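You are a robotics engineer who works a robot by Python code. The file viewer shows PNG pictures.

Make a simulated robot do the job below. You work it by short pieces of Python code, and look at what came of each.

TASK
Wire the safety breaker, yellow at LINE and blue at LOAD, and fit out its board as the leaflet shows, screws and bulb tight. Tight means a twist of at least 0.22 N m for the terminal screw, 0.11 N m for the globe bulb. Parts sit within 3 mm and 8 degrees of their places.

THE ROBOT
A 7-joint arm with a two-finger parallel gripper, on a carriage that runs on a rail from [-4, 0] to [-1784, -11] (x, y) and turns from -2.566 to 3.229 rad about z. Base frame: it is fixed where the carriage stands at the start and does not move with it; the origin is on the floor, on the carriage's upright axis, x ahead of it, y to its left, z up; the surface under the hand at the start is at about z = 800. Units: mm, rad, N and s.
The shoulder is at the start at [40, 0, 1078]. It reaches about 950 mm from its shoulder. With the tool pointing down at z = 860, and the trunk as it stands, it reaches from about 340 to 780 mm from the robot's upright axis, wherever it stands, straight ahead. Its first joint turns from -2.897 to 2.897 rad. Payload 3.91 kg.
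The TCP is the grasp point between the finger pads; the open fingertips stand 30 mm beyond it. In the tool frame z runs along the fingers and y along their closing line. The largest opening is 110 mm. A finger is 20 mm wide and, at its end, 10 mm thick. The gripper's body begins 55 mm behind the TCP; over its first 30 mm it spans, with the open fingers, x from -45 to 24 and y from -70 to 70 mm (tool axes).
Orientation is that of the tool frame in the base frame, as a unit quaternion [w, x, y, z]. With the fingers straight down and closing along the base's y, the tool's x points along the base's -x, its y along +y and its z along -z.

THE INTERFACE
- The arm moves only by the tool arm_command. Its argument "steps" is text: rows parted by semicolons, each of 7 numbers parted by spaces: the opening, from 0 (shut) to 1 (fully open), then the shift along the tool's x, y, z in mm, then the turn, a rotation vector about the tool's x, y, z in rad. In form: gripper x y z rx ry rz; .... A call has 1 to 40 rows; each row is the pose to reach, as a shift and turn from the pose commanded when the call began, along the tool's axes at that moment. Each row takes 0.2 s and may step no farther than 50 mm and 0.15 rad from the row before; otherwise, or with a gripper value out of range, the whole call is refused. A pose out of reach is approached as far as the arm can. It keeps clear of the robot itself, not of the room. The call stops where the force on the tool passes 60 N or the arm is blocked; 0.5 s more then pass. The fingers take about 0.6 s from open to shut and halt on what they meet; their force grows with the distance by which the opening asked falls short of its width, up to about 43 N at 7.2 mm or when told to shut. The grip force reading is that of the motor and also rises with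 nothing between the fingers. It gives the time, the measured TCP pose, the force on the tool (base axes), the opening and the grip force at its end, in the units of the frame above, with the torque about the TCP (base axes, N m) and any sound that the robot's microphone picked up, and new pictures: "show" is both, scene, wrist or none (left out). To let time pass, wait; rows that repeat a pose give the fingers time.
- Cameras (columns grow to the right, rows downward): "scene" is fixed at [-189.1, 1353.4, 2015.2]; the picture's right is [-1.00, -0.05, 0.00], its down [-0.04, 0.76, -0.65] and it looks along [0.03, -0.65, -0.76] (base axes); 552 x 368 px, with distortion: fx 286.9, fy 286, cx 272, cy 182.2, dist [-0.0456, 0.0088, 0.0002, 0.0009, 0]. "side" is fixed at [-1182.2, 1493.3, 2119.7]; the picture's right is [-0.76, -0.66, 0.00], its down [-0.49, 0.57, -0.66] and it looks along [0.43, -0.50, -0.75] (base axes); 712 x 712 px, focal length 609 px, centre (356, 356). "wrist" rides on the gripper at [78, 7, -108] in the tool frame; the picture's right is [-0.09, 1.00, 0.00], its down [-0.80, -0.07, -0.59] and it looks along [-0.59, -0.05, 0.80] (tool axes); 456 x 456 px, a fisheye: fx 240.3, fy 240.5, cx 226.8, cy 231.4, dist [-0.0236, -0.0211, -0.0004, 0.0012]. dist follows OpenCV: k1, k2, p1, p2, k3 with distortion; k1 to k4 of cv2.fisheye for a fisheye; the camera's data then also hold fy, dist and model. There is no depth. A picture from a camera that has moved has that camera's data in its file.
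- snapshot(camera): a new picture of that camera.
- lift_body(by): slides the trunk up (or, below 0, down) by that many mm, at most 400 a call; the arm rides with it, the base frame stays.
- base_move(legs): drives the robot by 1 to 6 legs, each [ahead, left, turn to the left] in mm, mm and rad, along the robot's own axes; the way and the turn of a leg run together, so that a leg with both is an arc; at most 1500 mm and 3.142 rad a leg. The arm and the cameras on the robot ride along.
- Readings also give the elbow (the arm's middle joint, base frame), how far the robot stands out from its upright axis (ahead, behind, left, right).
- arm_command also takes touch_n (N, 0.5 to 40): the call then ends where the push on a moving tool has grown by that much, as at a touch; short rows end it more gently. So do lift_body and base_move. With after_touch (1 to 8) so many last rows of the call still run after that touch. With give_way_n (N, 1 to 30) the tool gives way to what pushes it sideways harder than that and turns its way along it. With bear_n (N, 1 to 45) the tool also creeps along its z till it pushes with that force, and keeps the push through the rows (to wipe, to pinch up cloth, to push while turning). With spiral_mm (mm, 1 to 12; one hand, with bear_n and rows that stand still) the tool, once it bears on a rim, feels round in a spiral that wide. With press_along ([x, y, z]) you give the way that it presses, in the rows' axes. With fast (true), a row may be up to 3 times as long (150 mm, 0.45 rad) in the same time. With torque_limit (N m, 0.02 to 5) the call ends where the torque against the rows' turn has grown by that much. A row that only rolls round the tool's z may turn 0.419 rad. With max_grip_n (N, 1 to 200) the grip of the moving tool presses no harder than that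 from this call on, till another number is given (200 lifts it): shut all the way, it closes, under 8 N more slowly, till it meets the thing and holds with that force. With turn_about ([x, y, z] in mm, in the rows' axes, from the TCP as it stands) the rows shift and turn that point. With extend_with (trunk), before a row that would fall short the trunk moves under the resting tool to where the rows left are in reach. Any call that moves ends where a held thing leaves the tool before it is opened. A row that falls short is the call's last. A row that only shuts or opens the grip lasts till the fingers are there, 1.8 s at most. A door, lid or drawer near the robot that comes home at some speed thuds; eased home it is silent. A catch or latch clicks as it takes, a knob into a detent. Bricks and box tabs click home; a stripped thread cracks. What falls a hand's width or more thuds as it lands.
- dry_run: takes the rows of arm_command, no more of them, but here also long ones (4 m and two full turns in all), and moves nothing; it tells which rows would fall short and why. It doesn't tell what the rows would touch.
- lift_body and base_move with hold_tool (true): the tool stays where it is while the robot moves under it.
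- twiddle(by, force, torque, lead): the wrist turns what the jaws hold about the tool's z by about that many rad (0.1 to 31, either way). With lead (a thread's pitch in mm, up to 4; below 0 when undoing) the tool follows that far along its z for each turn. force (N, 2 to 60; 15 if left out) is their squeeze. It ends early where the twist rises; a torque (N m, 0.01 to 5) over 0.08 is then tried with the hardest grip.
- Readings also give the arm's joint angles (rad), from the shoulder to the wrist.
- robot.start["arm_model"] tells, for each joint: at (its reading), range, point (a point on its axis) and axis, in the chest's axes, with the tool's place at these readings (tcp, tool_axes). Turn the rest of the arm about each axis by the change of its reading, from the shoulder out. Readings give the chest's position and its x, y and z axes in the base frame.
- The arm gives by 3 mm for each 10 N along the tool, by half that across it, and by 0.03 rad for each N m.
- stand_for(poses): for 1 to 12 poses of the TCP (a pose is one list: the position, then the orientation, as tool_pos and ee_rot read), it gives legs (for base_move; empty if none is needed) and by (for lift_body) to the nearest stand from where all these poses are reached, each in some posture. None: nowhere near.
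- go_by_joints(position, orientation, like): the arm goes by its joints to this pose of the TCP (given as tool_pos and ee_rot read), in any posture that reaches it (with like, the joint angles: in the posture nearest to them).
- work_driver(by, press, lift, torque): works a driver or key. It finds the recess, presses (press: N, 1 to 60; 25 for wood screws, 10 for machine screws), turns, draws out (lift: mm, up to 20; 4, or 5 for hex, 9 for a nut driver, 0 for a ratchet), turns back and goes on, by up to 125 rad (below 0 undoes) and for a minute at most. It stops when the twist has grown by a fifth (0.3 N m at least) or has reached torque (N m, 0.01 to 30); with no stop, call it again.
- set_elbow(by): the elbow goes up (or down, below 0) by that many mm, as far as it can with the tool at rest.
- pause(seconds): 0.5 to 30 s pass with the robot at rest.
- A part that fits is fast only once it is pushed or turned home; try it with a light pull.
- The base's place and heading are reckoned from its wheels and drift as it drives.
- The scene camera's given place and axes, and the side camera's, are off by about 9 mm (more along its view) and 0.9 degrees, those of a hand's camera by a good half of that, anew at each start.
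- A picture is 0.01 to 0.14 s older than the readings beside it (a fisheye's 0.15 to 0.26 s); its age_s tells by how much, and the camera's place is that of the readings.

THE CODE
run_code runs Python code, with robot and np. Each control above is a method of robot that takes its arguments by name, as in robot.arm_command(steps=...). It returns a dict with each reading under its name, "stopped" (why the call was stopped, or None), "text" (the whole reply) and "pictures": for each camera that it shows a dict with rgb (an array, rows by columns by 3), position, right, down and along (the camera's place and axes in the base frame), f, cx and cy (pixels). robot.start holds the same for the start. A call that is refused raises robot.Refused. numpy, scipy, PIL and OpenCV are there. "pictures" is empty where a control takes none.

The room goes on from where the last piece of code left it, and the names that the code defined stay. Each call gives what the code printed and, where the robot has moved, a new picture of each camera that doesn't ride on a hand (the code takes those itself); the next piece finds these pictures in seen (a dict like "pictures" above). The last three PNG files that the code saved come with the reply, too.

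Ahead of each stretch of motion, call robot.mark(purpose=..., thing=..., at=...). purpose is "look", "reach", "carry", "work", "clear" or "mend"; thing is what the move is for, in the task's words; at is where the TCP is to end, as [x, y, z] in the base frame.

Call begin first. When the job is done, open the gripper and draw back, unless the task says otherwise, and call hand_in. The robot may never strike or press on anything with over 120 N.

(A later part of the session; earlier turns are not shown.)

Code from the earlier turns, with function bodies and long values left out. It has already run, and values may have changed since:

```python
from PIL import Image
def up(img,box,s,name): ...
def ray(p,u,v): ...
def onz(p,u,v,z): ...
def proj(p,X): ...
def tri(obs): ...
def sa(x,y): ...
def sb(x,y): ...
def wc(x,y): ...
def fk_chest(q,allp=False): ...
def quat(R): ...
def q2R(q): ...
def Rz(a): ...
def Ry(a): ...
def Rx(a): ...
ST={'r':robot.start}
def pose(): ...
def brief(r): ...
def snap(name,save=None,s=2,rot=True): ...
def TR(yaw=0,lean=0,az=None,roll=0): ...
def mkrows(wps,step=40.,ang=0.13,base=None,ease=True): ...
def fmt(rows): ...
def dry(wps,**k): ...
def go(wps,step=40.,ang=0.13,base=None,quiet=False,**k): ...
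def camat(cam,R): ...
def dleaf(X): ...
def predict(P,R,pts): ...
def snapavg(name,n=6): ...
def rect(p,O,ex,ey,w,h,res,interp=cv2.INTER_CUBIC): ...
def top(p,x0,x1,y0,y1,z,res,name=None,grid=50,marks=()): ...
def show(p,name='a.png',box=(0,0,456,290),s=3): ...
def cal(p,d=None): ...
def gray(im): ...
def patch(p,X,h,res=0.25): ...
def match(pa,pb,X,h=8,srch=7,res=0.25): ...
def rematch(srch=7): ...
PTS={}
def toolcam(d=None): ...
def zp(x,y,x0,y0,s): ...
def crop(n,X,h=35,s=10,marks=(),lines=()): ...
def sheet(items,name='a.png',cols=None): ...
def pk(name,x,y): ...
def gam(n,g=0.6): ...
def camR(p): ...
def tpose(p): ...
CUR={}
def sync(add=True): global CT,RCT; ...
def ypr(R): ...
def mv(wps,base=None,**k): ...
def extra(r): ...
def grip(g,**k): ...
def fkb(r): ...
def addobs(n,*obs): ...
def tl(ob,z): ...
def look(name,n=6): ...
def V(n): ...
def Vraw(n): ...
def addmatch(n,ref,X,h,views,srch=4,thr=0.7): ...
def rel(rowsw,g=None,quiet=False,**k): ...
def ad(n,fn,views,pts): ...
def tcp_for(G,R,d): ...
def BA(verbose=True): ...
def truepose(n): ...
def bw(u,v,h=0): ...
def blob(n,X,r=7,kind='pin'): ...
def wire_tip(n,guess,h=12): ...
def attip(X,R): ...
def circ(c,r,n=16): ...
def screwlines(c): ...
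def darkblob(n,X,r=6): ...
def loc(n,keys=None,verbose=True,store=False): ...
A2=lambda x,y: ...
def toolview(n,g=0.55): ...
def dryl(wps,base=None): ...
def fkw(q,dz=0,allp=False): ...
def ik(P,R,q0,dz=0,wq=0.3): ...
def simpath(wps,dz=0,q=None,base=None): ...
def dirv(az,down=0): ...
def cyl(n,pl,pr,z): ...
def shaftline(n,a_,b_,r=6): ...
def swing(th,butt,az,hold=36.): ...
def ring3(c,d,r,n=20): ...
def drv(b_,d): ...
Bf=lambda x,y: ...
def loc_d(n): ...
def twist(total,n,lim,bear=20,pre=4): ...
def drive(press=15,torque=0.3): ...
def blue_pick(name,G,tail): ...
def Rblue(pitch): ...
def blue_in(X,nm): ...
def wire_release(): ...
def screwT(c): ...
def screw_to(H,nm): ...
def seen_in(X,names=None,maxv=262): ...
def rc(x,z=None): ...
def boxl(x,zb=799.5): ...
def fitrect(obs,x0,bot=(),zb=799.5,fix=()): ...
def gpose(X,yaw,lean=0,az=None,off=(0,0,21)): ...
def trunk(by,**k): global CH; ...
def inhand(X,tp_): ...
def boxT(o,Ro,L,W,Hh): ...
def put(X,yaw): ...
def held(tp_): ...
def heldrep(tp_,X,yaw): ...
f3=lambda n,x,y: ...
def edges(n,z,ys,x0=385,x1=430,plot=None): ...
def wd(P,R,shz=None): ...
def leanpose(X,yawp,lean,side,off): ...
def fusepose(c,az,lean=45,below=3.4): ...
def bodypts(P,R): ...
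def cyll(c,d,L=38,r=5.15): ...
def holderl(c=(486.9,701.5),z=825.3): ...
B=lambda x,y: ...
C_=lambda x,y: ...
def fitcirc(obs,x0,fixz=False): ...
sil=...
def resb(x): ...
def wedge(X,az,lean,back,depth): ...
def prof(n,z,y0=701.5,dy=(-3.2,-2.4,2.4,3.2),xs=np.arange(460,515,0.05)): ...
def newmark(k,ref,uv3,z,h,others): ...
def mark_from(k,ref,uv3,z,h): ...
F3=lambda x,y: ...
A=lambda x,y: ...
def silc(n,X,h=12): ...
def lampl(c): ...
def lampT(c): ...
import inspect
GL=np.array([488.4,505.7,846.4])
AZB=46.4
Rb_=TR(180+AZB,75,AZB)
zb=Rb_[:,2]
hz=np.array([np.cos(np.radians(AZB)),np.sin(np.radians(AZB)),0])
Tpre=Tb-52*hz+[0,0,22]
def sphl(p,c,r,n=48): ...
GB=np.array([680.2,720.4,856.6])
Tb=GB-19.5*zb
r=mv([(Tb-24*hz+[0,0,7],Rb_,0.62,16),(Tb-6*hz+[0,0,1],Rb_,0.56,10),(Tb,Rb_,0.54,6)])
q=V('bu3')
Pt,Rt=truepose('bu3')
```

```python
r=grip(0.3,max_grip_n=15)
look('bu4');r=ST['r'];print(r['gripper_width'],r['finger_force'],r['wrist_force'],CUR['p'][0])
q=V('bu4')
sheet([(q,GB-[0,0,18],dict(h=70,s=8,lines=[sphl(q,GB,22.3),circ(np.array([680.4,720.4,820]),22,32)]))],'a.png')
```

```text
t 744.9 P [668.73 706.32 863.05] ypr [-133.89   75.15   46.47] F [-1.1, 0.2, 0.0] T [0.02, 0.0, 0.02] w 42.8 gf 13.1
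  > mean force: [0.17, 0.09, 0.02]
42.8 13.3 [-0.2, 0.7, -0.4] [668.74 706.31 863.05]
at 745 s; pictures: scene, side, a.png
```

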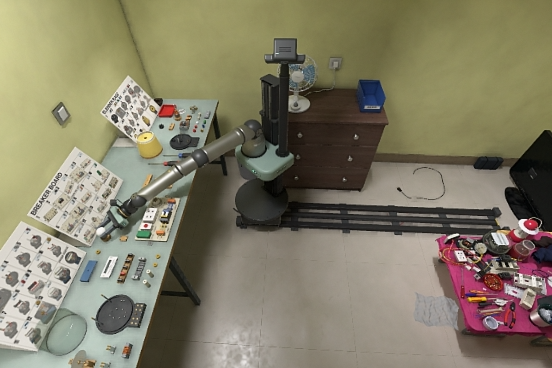

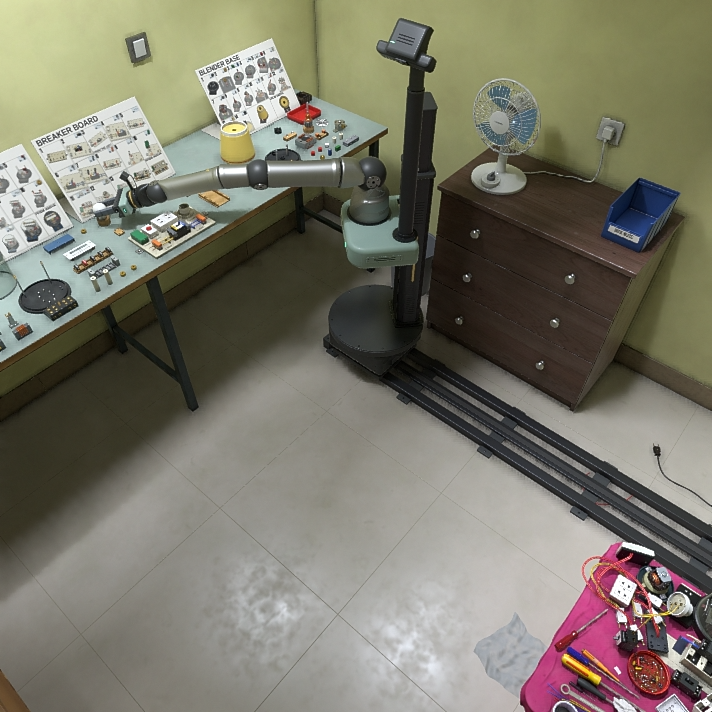

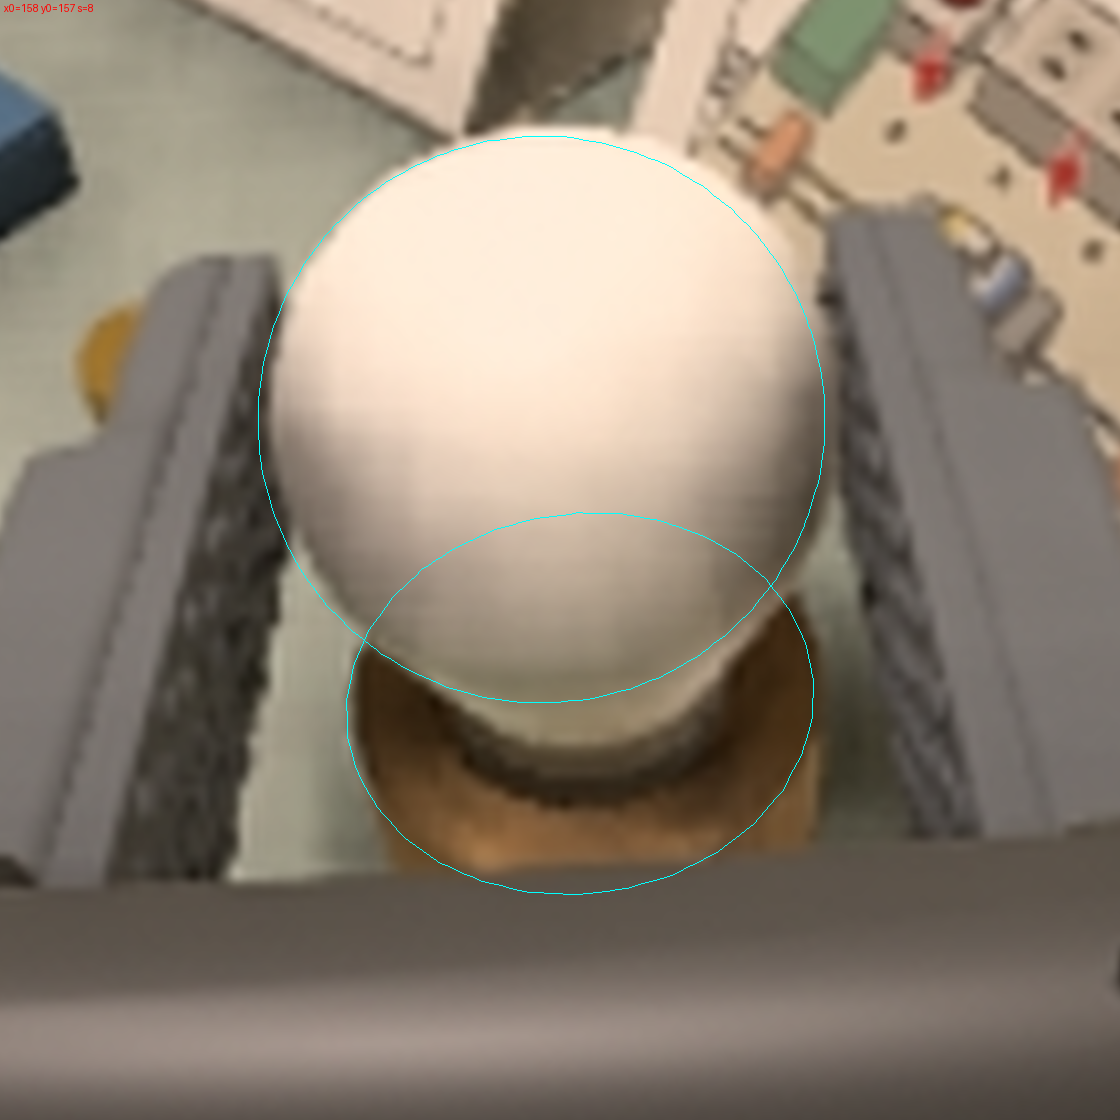

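```python
P0,R0=CUR['p']
robot.mark(purpose='carry',thing='globe bulb',at=(np.array([488.4,505.7,886])-19.6*zb).tolist())
r=mv([(P0+[-0.3,0,6],R0,0.3,3),(P0+[-0.5,0,30],R0,0.3,6)])
print(r['joint angles'])
look('bu5');r=ST['r'];print(r['gripper_width'],r['finger_force'],r['wrist_force'],r['mean force'])
q=V('bu5');Pt,Rt=truepose('bu5');g_=Pt+Rt@[0,0,19.7]
sheet([(q,g_-[0,0,18],dict(h=70,s=8,lines=[sphl(q,g_,22.3),circ(g_-[0,0,54],13,32),circ(g_-[0,0,34],13,32),circ(np.array([680.4,720.4,820]),22,32)]))],'a.png')
Image.fromarray(seen['side']['rgb'][160:260,70:190]).resize((1200,1000),Image.LANCZOS).save('b.png')
sd=robot.snapshot(camera='side')['pictures']['side'];Image.fromarray(sd['rgb'][160:260,70:190]).resize((1200,1000),Image.LANCZOS).save('b.png')
```

```text
t 747.5 P [667.64 705.93 893.02] err [-0.6  -0.38 -0.03] rot err [-0.04  0.47  2.23] ypr [-133.77   75.13   46.59] F [0.1, 0.1, -1.3] T [-0.02, 0.03, -0.01] w 42.8 gf 13.2
[-0.079, 1.325, -0.417, 0.539, -1.272, -0.108, -1.473]
42.8 12.1 [-0.7, -0.2, 0.0] [0.05, -0.48, -0.23]
at 748 s; pictures: scene, side, a.png, b.png
```

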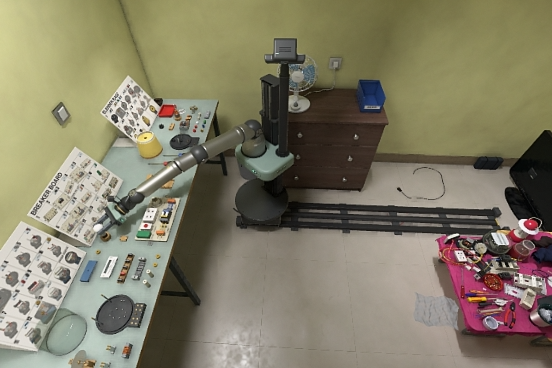

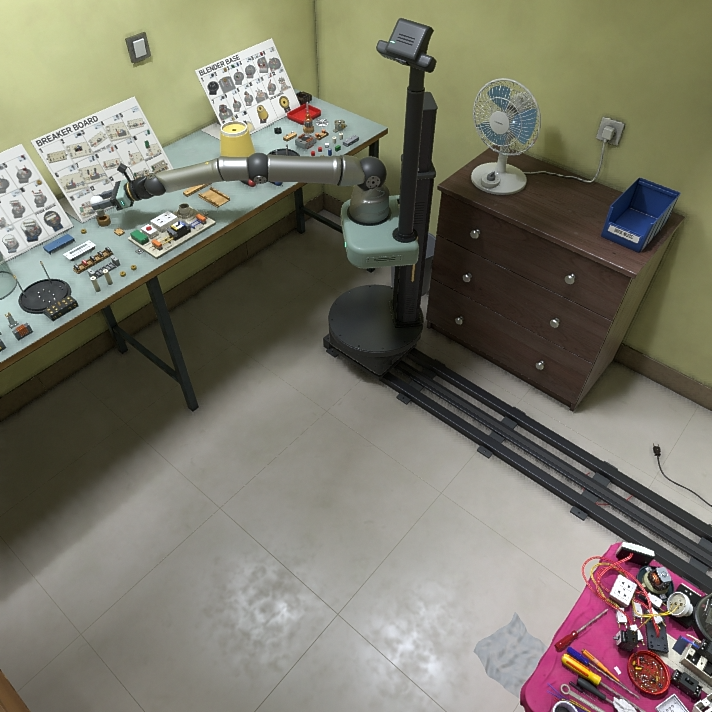

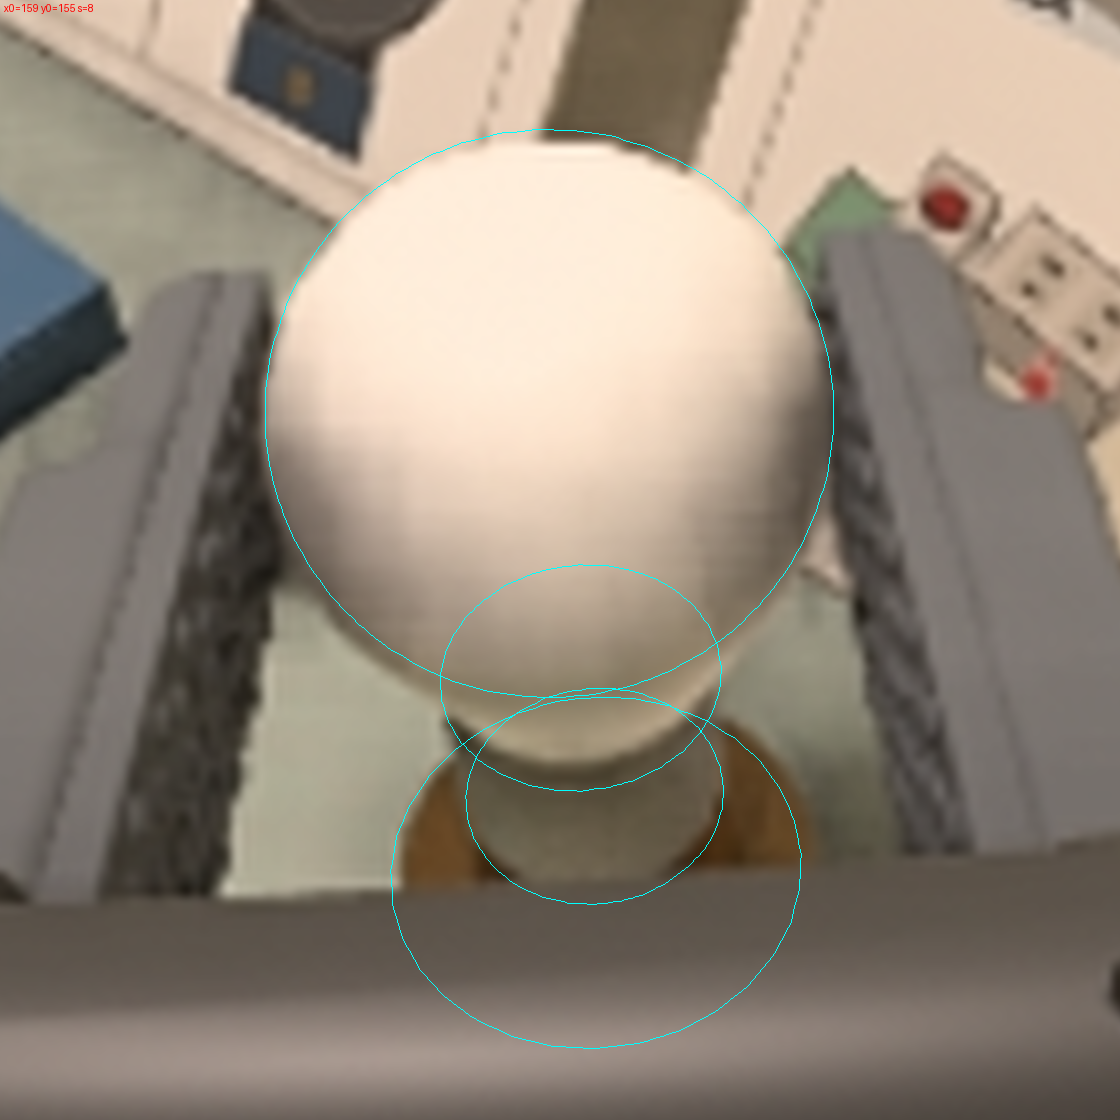

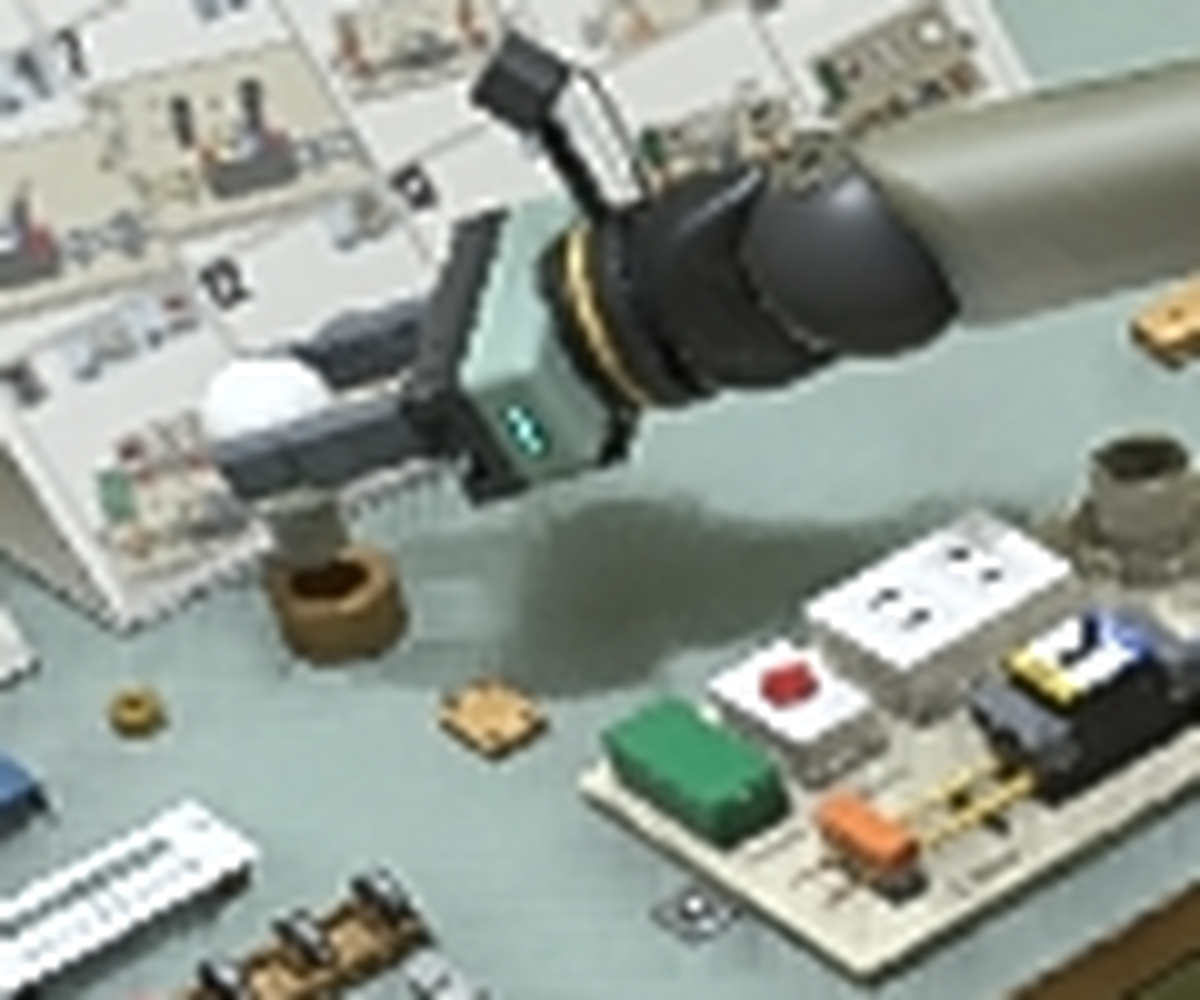

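```python
P0,R0=CUR['p'];OTb=np.array([-0.7,-0.1,19.5])
Rbb=TR(180+AZB,75.1,AZB)
def bt_(z):return np.array([488.4,505.7,z])-Rbb@OTb
robot.mark(purpose='carry',thing='globe bulb',at=bt_(886).tolist())
wps=[(P0-8*hz+[0,0,14],Rbb,0.3,12),(P0-45*hz+[0,0,28],Rbb,0.3,20),(bt_(917)+45*hz,Rbb,0.3,32),(bt_(913)+10*hz,Rbb,0.3,18),(bt_(909),Rbb,0.3,6)]
r=mv(wps);print(r['joint angles'])
look('bu6');r=ST['r'];print(r['gripper_width'],r['finger_force'],r['mean force'])
tp_=loc('bu6',['hs0','hs1','hs2','hs3','cFR','h1','h2','h3','LAMP','LOAD','gB','LIGHT'])
q=gam('bu6',0.75);Pt,Rt=tp_;g_=Pt+Rt@OTb;print('globe',g_)
sheet([(q,g_-[0,0,18],dict(h=70,s=8,lines=[sphl(q,g_,22.3),circ(g_-[0,0,54],13,32),circ(GL,18,32),circ(GL-[0,0,22.2],28,32)]))],'a.png');show(q,'b.png',box=(0,0,456,300),s=3)
```

```text
t 751.3 P [474.96 494.77 913.46] err [-0.64  2.65 -1.23] rot err [-6.36 -6.44  1.25] ypr [-133.13   75.09   46.33] F [1.4, 0.3, -0.6] T [0.01, -0.02, -0.01] w 42.8 gf 12.6
[-0.798, 0.867, -1.089, 2.054, -0.297, -0.852, -2.234]
42.8 12.7 [-0.19, -0.01, -0.32]
bu6 loc {'hs0': [0.3, 0.9], 'hs1': [-1.7, -0.1], 'hs2': [-0.0, -1.7], 'gB': [0.3, 0.1]} true [475.6  495.16 913.5 ] minus reading [0.5  0.24 0.2 ] [-133.15   75.05   46.32]
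globe [488.42 508.72 907.79]
at 752 s; pictures: scene, side, a.png, b.png
```

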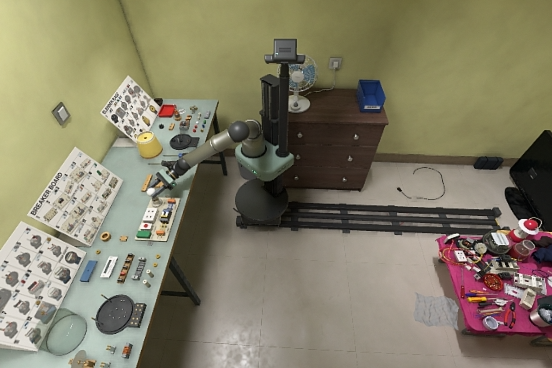

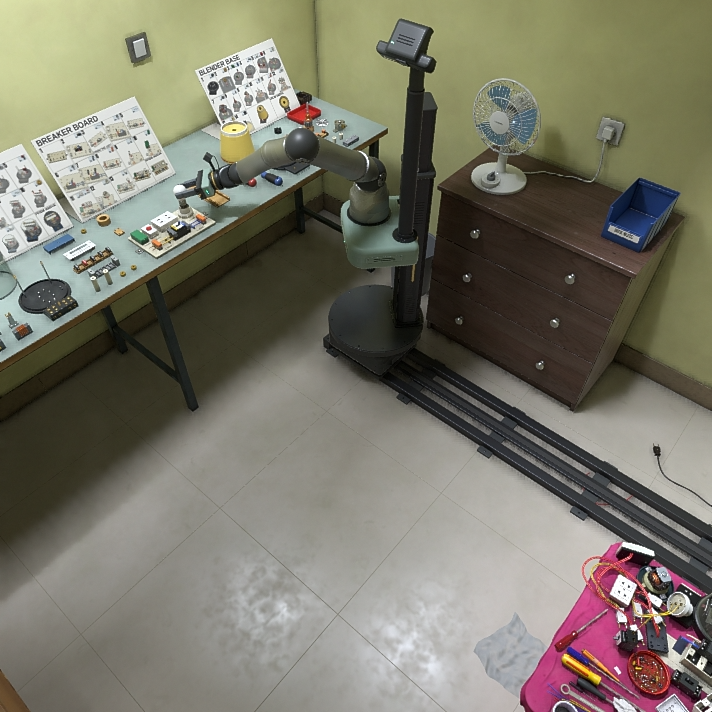

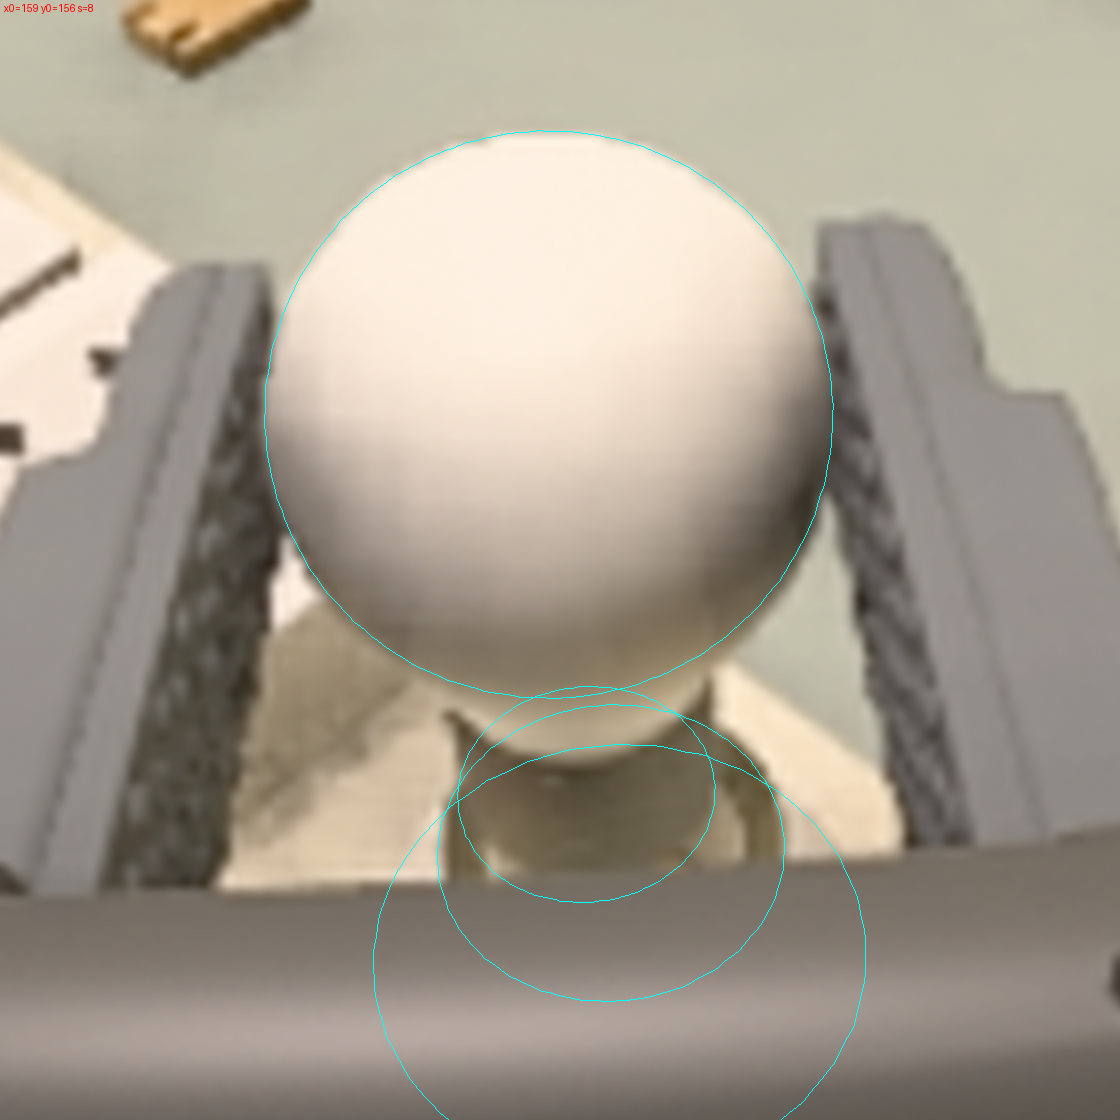

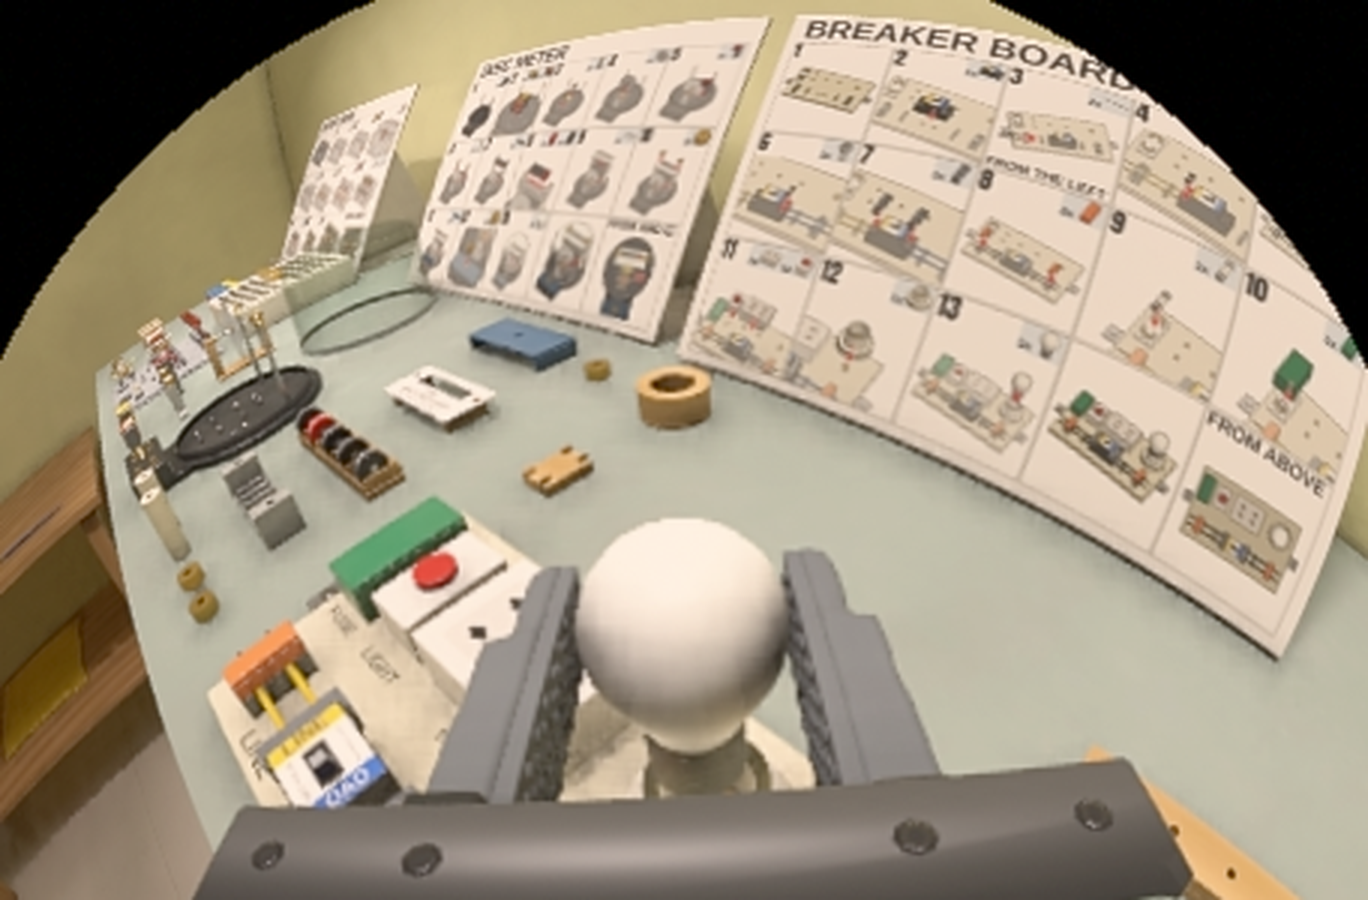

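```python
tp_=loc('bu6',['hs1','gB','LIGHT','LINE2','cNL2','cFL2'])
q=gam('bu6',0.75);Pt,Rt=tp_;g_=Pt+Rt@OTb;print('globe',g_)
sheet([(q,GL+[0,0,8],dict(h=36,s=19,lines=[circ(g_-[0,0,54],13,32),circ(GL,18,32),circ(GL,14.2,32)])),],'a.png')
sheet([(q,[470,640,830],dict(h=50,s=13,marks=[PTS[k] for k in ['hs0','hs1','hs2','hs3','gB','LIGHT','LINE2']]))],'b.png')
```

```text
bu6 loc {'hs1': [-1.0, -0.3], 'gB': [0.8, -0.0], 'cNL2': [-0.0, 0.3]} true [474.89 495.36 913.68] minus reading [-0.21  0.45  0.38] [-133.14   75.05   46.34]
globe [487.71 508.92 907.97]
at 752 s; pictures: a.png, b.png
```

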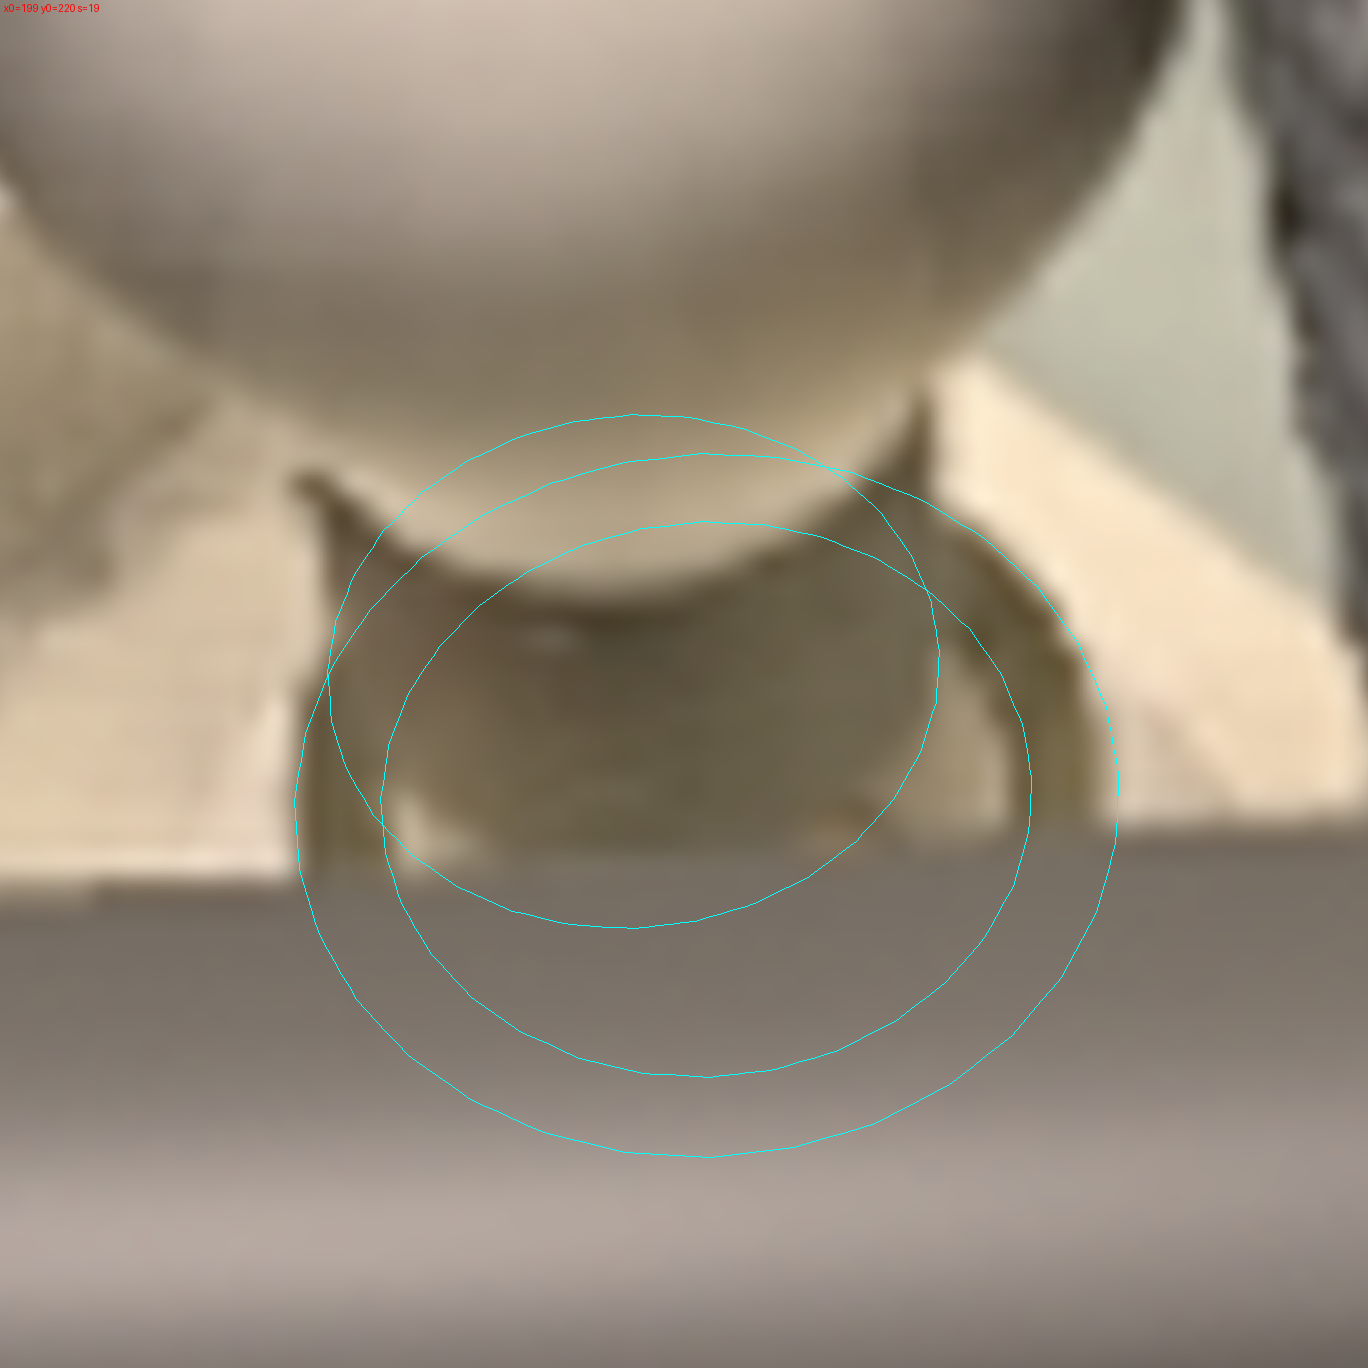

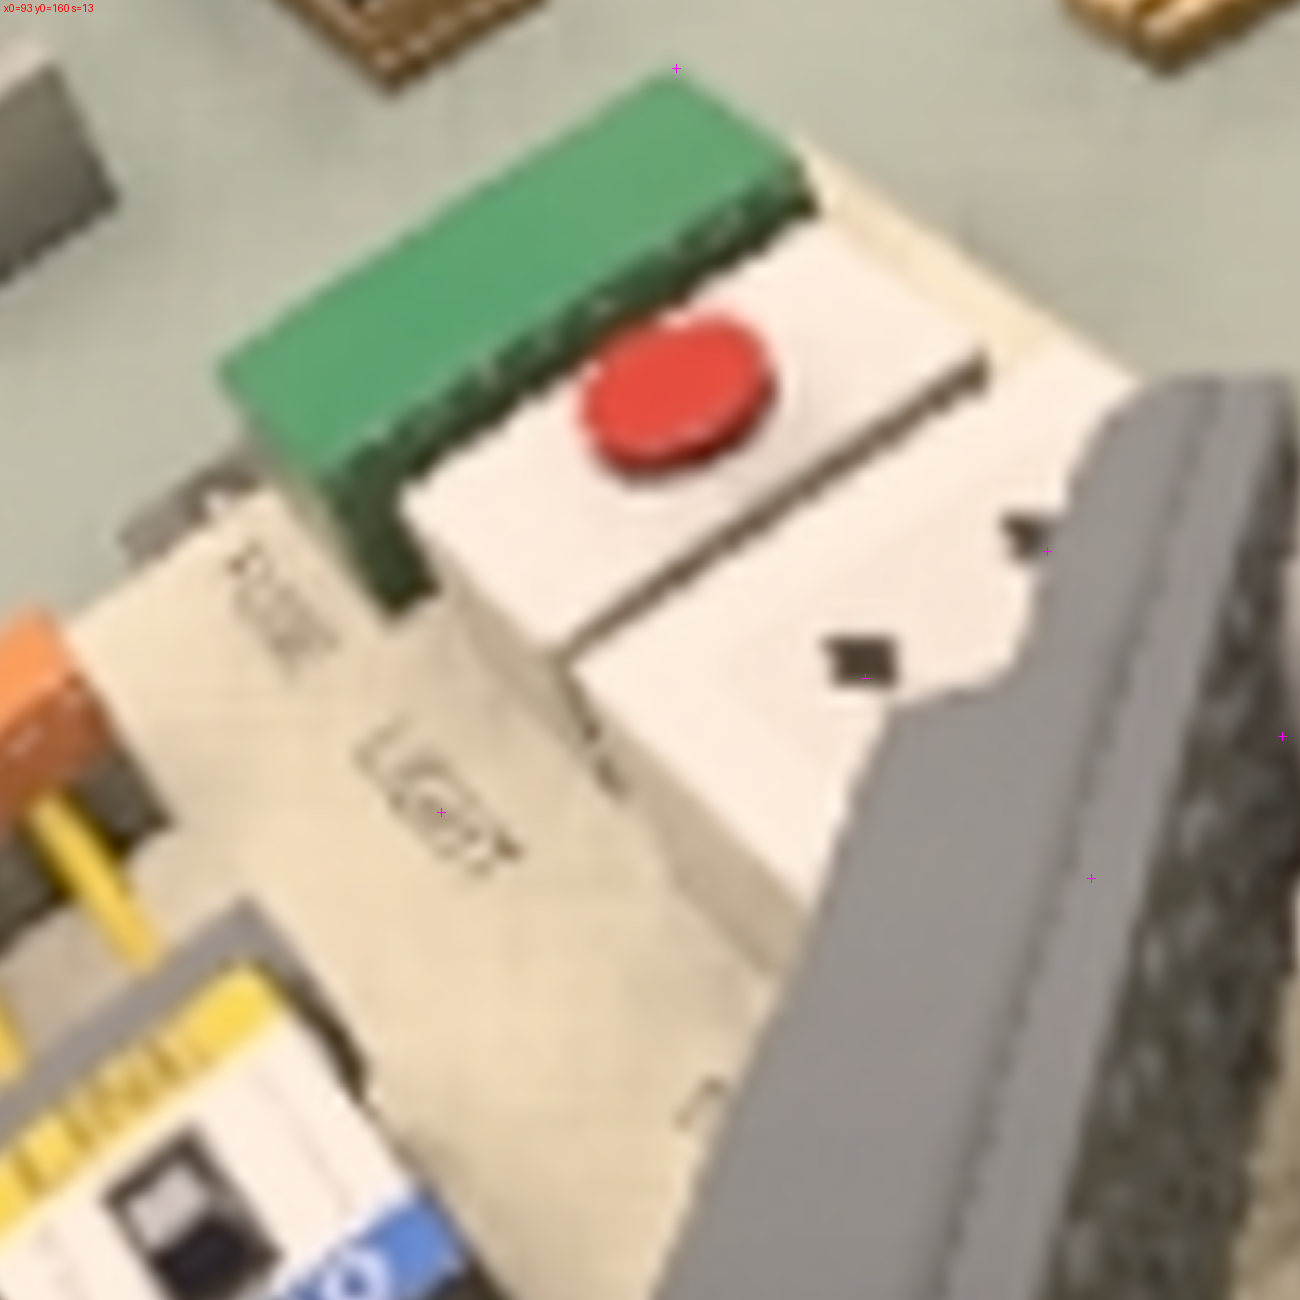

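```python
def bpose(z,dx=0,dy=0):return np.array([488.3+dx,505.8+dy,z])-Rbb@OTb
r=mv([(bpose(906.5),Rbb,0.3,2),(bpose(905),Rbb,0.3,2)])
def bcheck(n):
    look(n);r=ST['r'];print(r['gripper_width'],r['finger_force'],r['mean force'],r['torque'])
    tp_=loc(n,['gB','LIGHT','LINE2','cNL2','cFL2'])
    q=gam(n,0.75);Pt,Rt=tp_;g_=Pt+Rt@OTb;print('globe',g_)
    sheet([(q,g_-[0,0,25],dict(h=55,s=12,lines=[sphl(q,g_,22.3),circ(g_-[0,0,54],13,32),circ(GL,18,32),circ(GL,14.2,32)],marks=[PTS['hs1']])),],'a.png')
    return g_
bcheck('bu7')
```

```text
t 752.9 P [475.01 490.57 911.23] err [-0.49 -1.64  0.54] rot err [2.17 6.46 0.01] ypr [-133.87   74.94   46.5 ] F [-0.2, -0.2, -0.3] T [-0.03, 0.04, -0.01] w 42.8 gf 12.7
42.8 12.9 [0.25, 0.05, -0.41] [-0.02, -0.03, 0.0]
bu7 loc {'gB': [0.1, 0.0], 'cNL2': [-0.0, 0.0]} true [475.13 490.26 910.75] minus reading [ 0.12 -0.32 -0.28] [-133.85   74.93   46.5 ]
globe [487.89 503.85 905.  ]
at 753 s; pictures: scene, side, a.png
```

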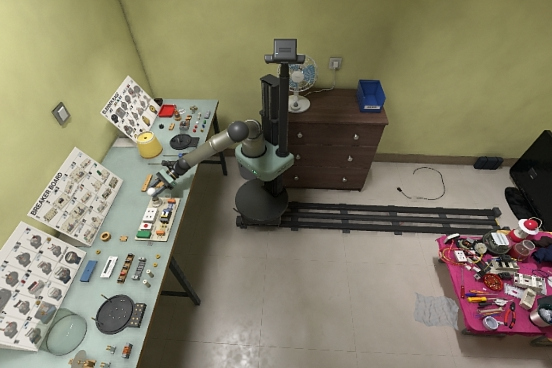

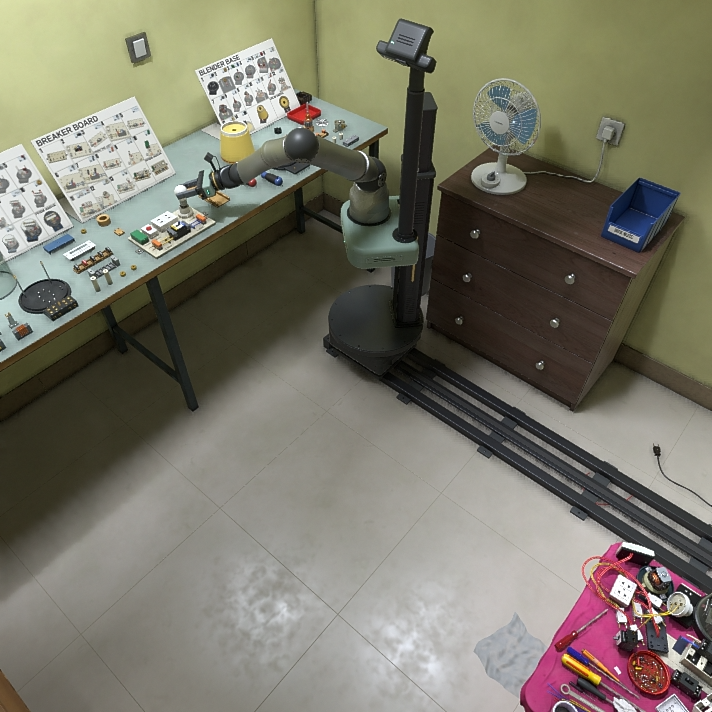

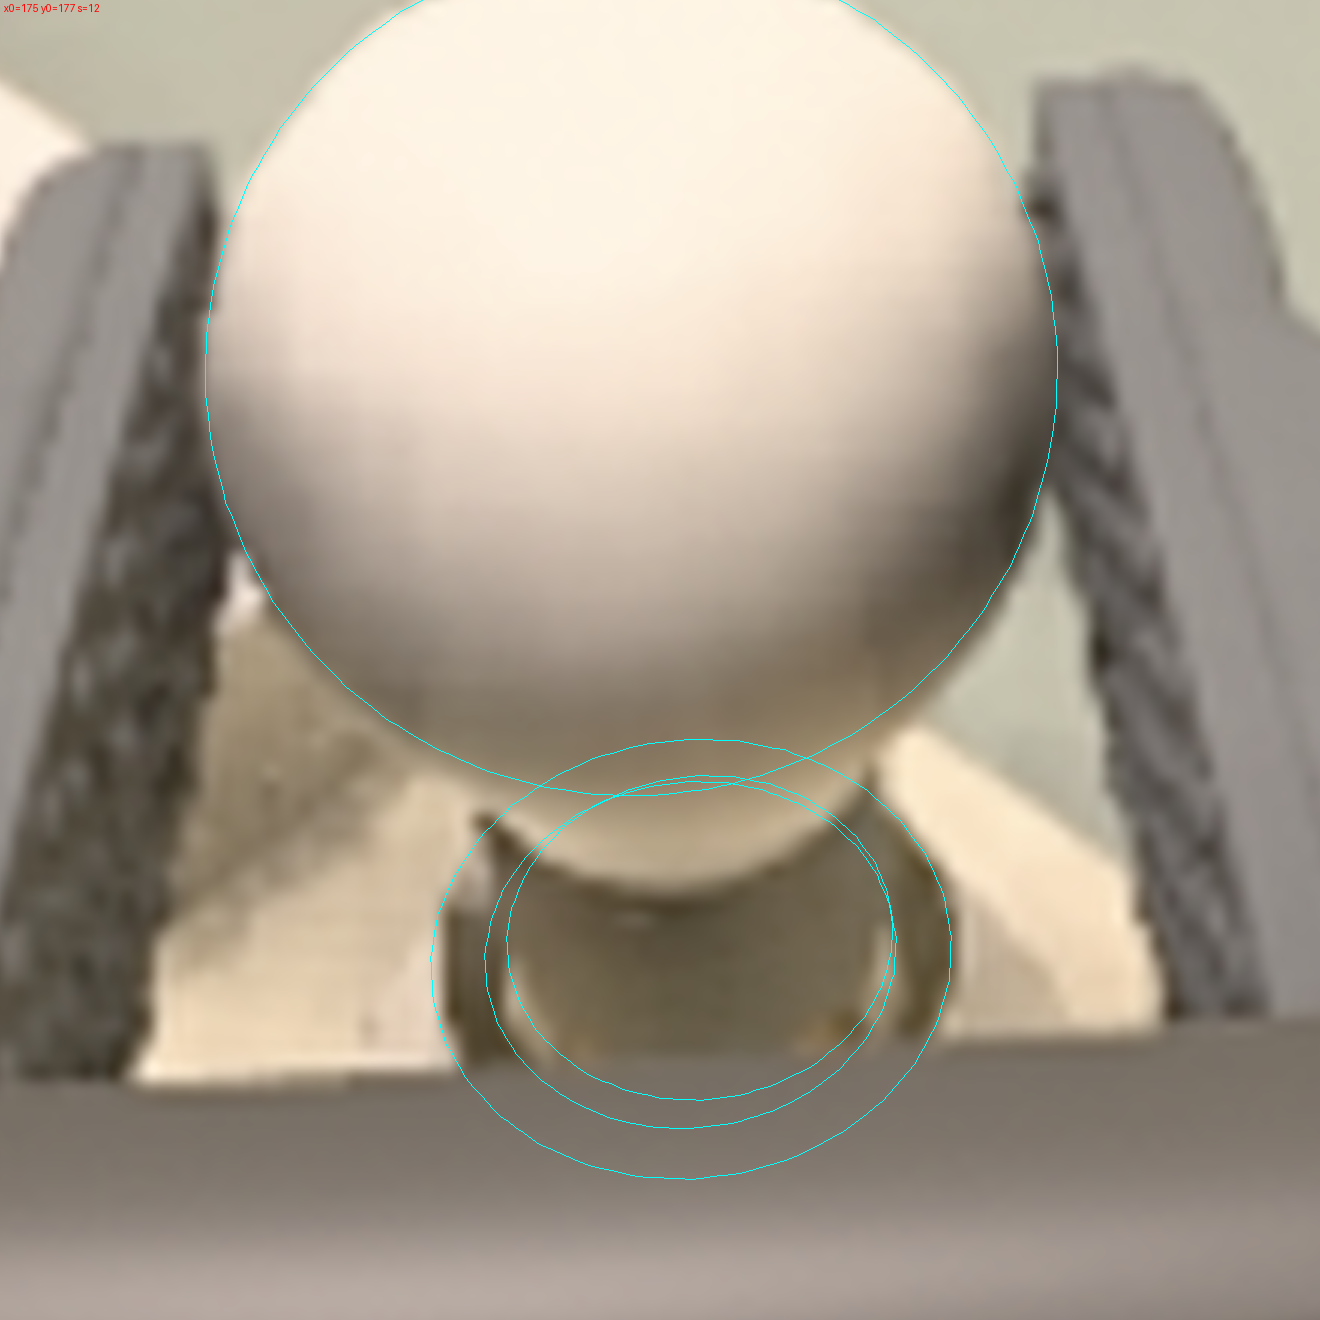

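```python
rows=[[0.35,0.65,-1],[0.7,1.3,-2]]+[[0.7,1.3,-2-2*k] for k in range(1,14)]
r=rel(rows,touch_n=3)
g_=bcheck('bu8')
```

```text
t 756.2 P [475.73 491.01 894.06] ypr [-133.71   74.96   46.53] F [-0.2, -0.2, 0.6] T [-0.01, -0.02, 0.03] w 42.8 gf 12.9
  STOP: stopped in row 11: the force on the tool changed by as much as was asked; the commanded pose now lies on the row's line, as far along as the tool got
  > stopped in row 11: the force on the tool changed by as much as was asked; the commanded pose now lies on the row's line, as far along as the tool got
42.8 12.5 [-0.35, 0.03, 0.45] [0.04, 0.0, 0.02]
bu8 loc {'gB': [0.0, -0.1], 'cNL2': [-0.1, -0.0]} true [476.26 491.52 895.01] minus reading [0.57 0.53 0.98] [-133.73   74.96   46.53]
globe [489.02 505.13 889.27]
at 757 s; pictures: scene, side, a.png
```

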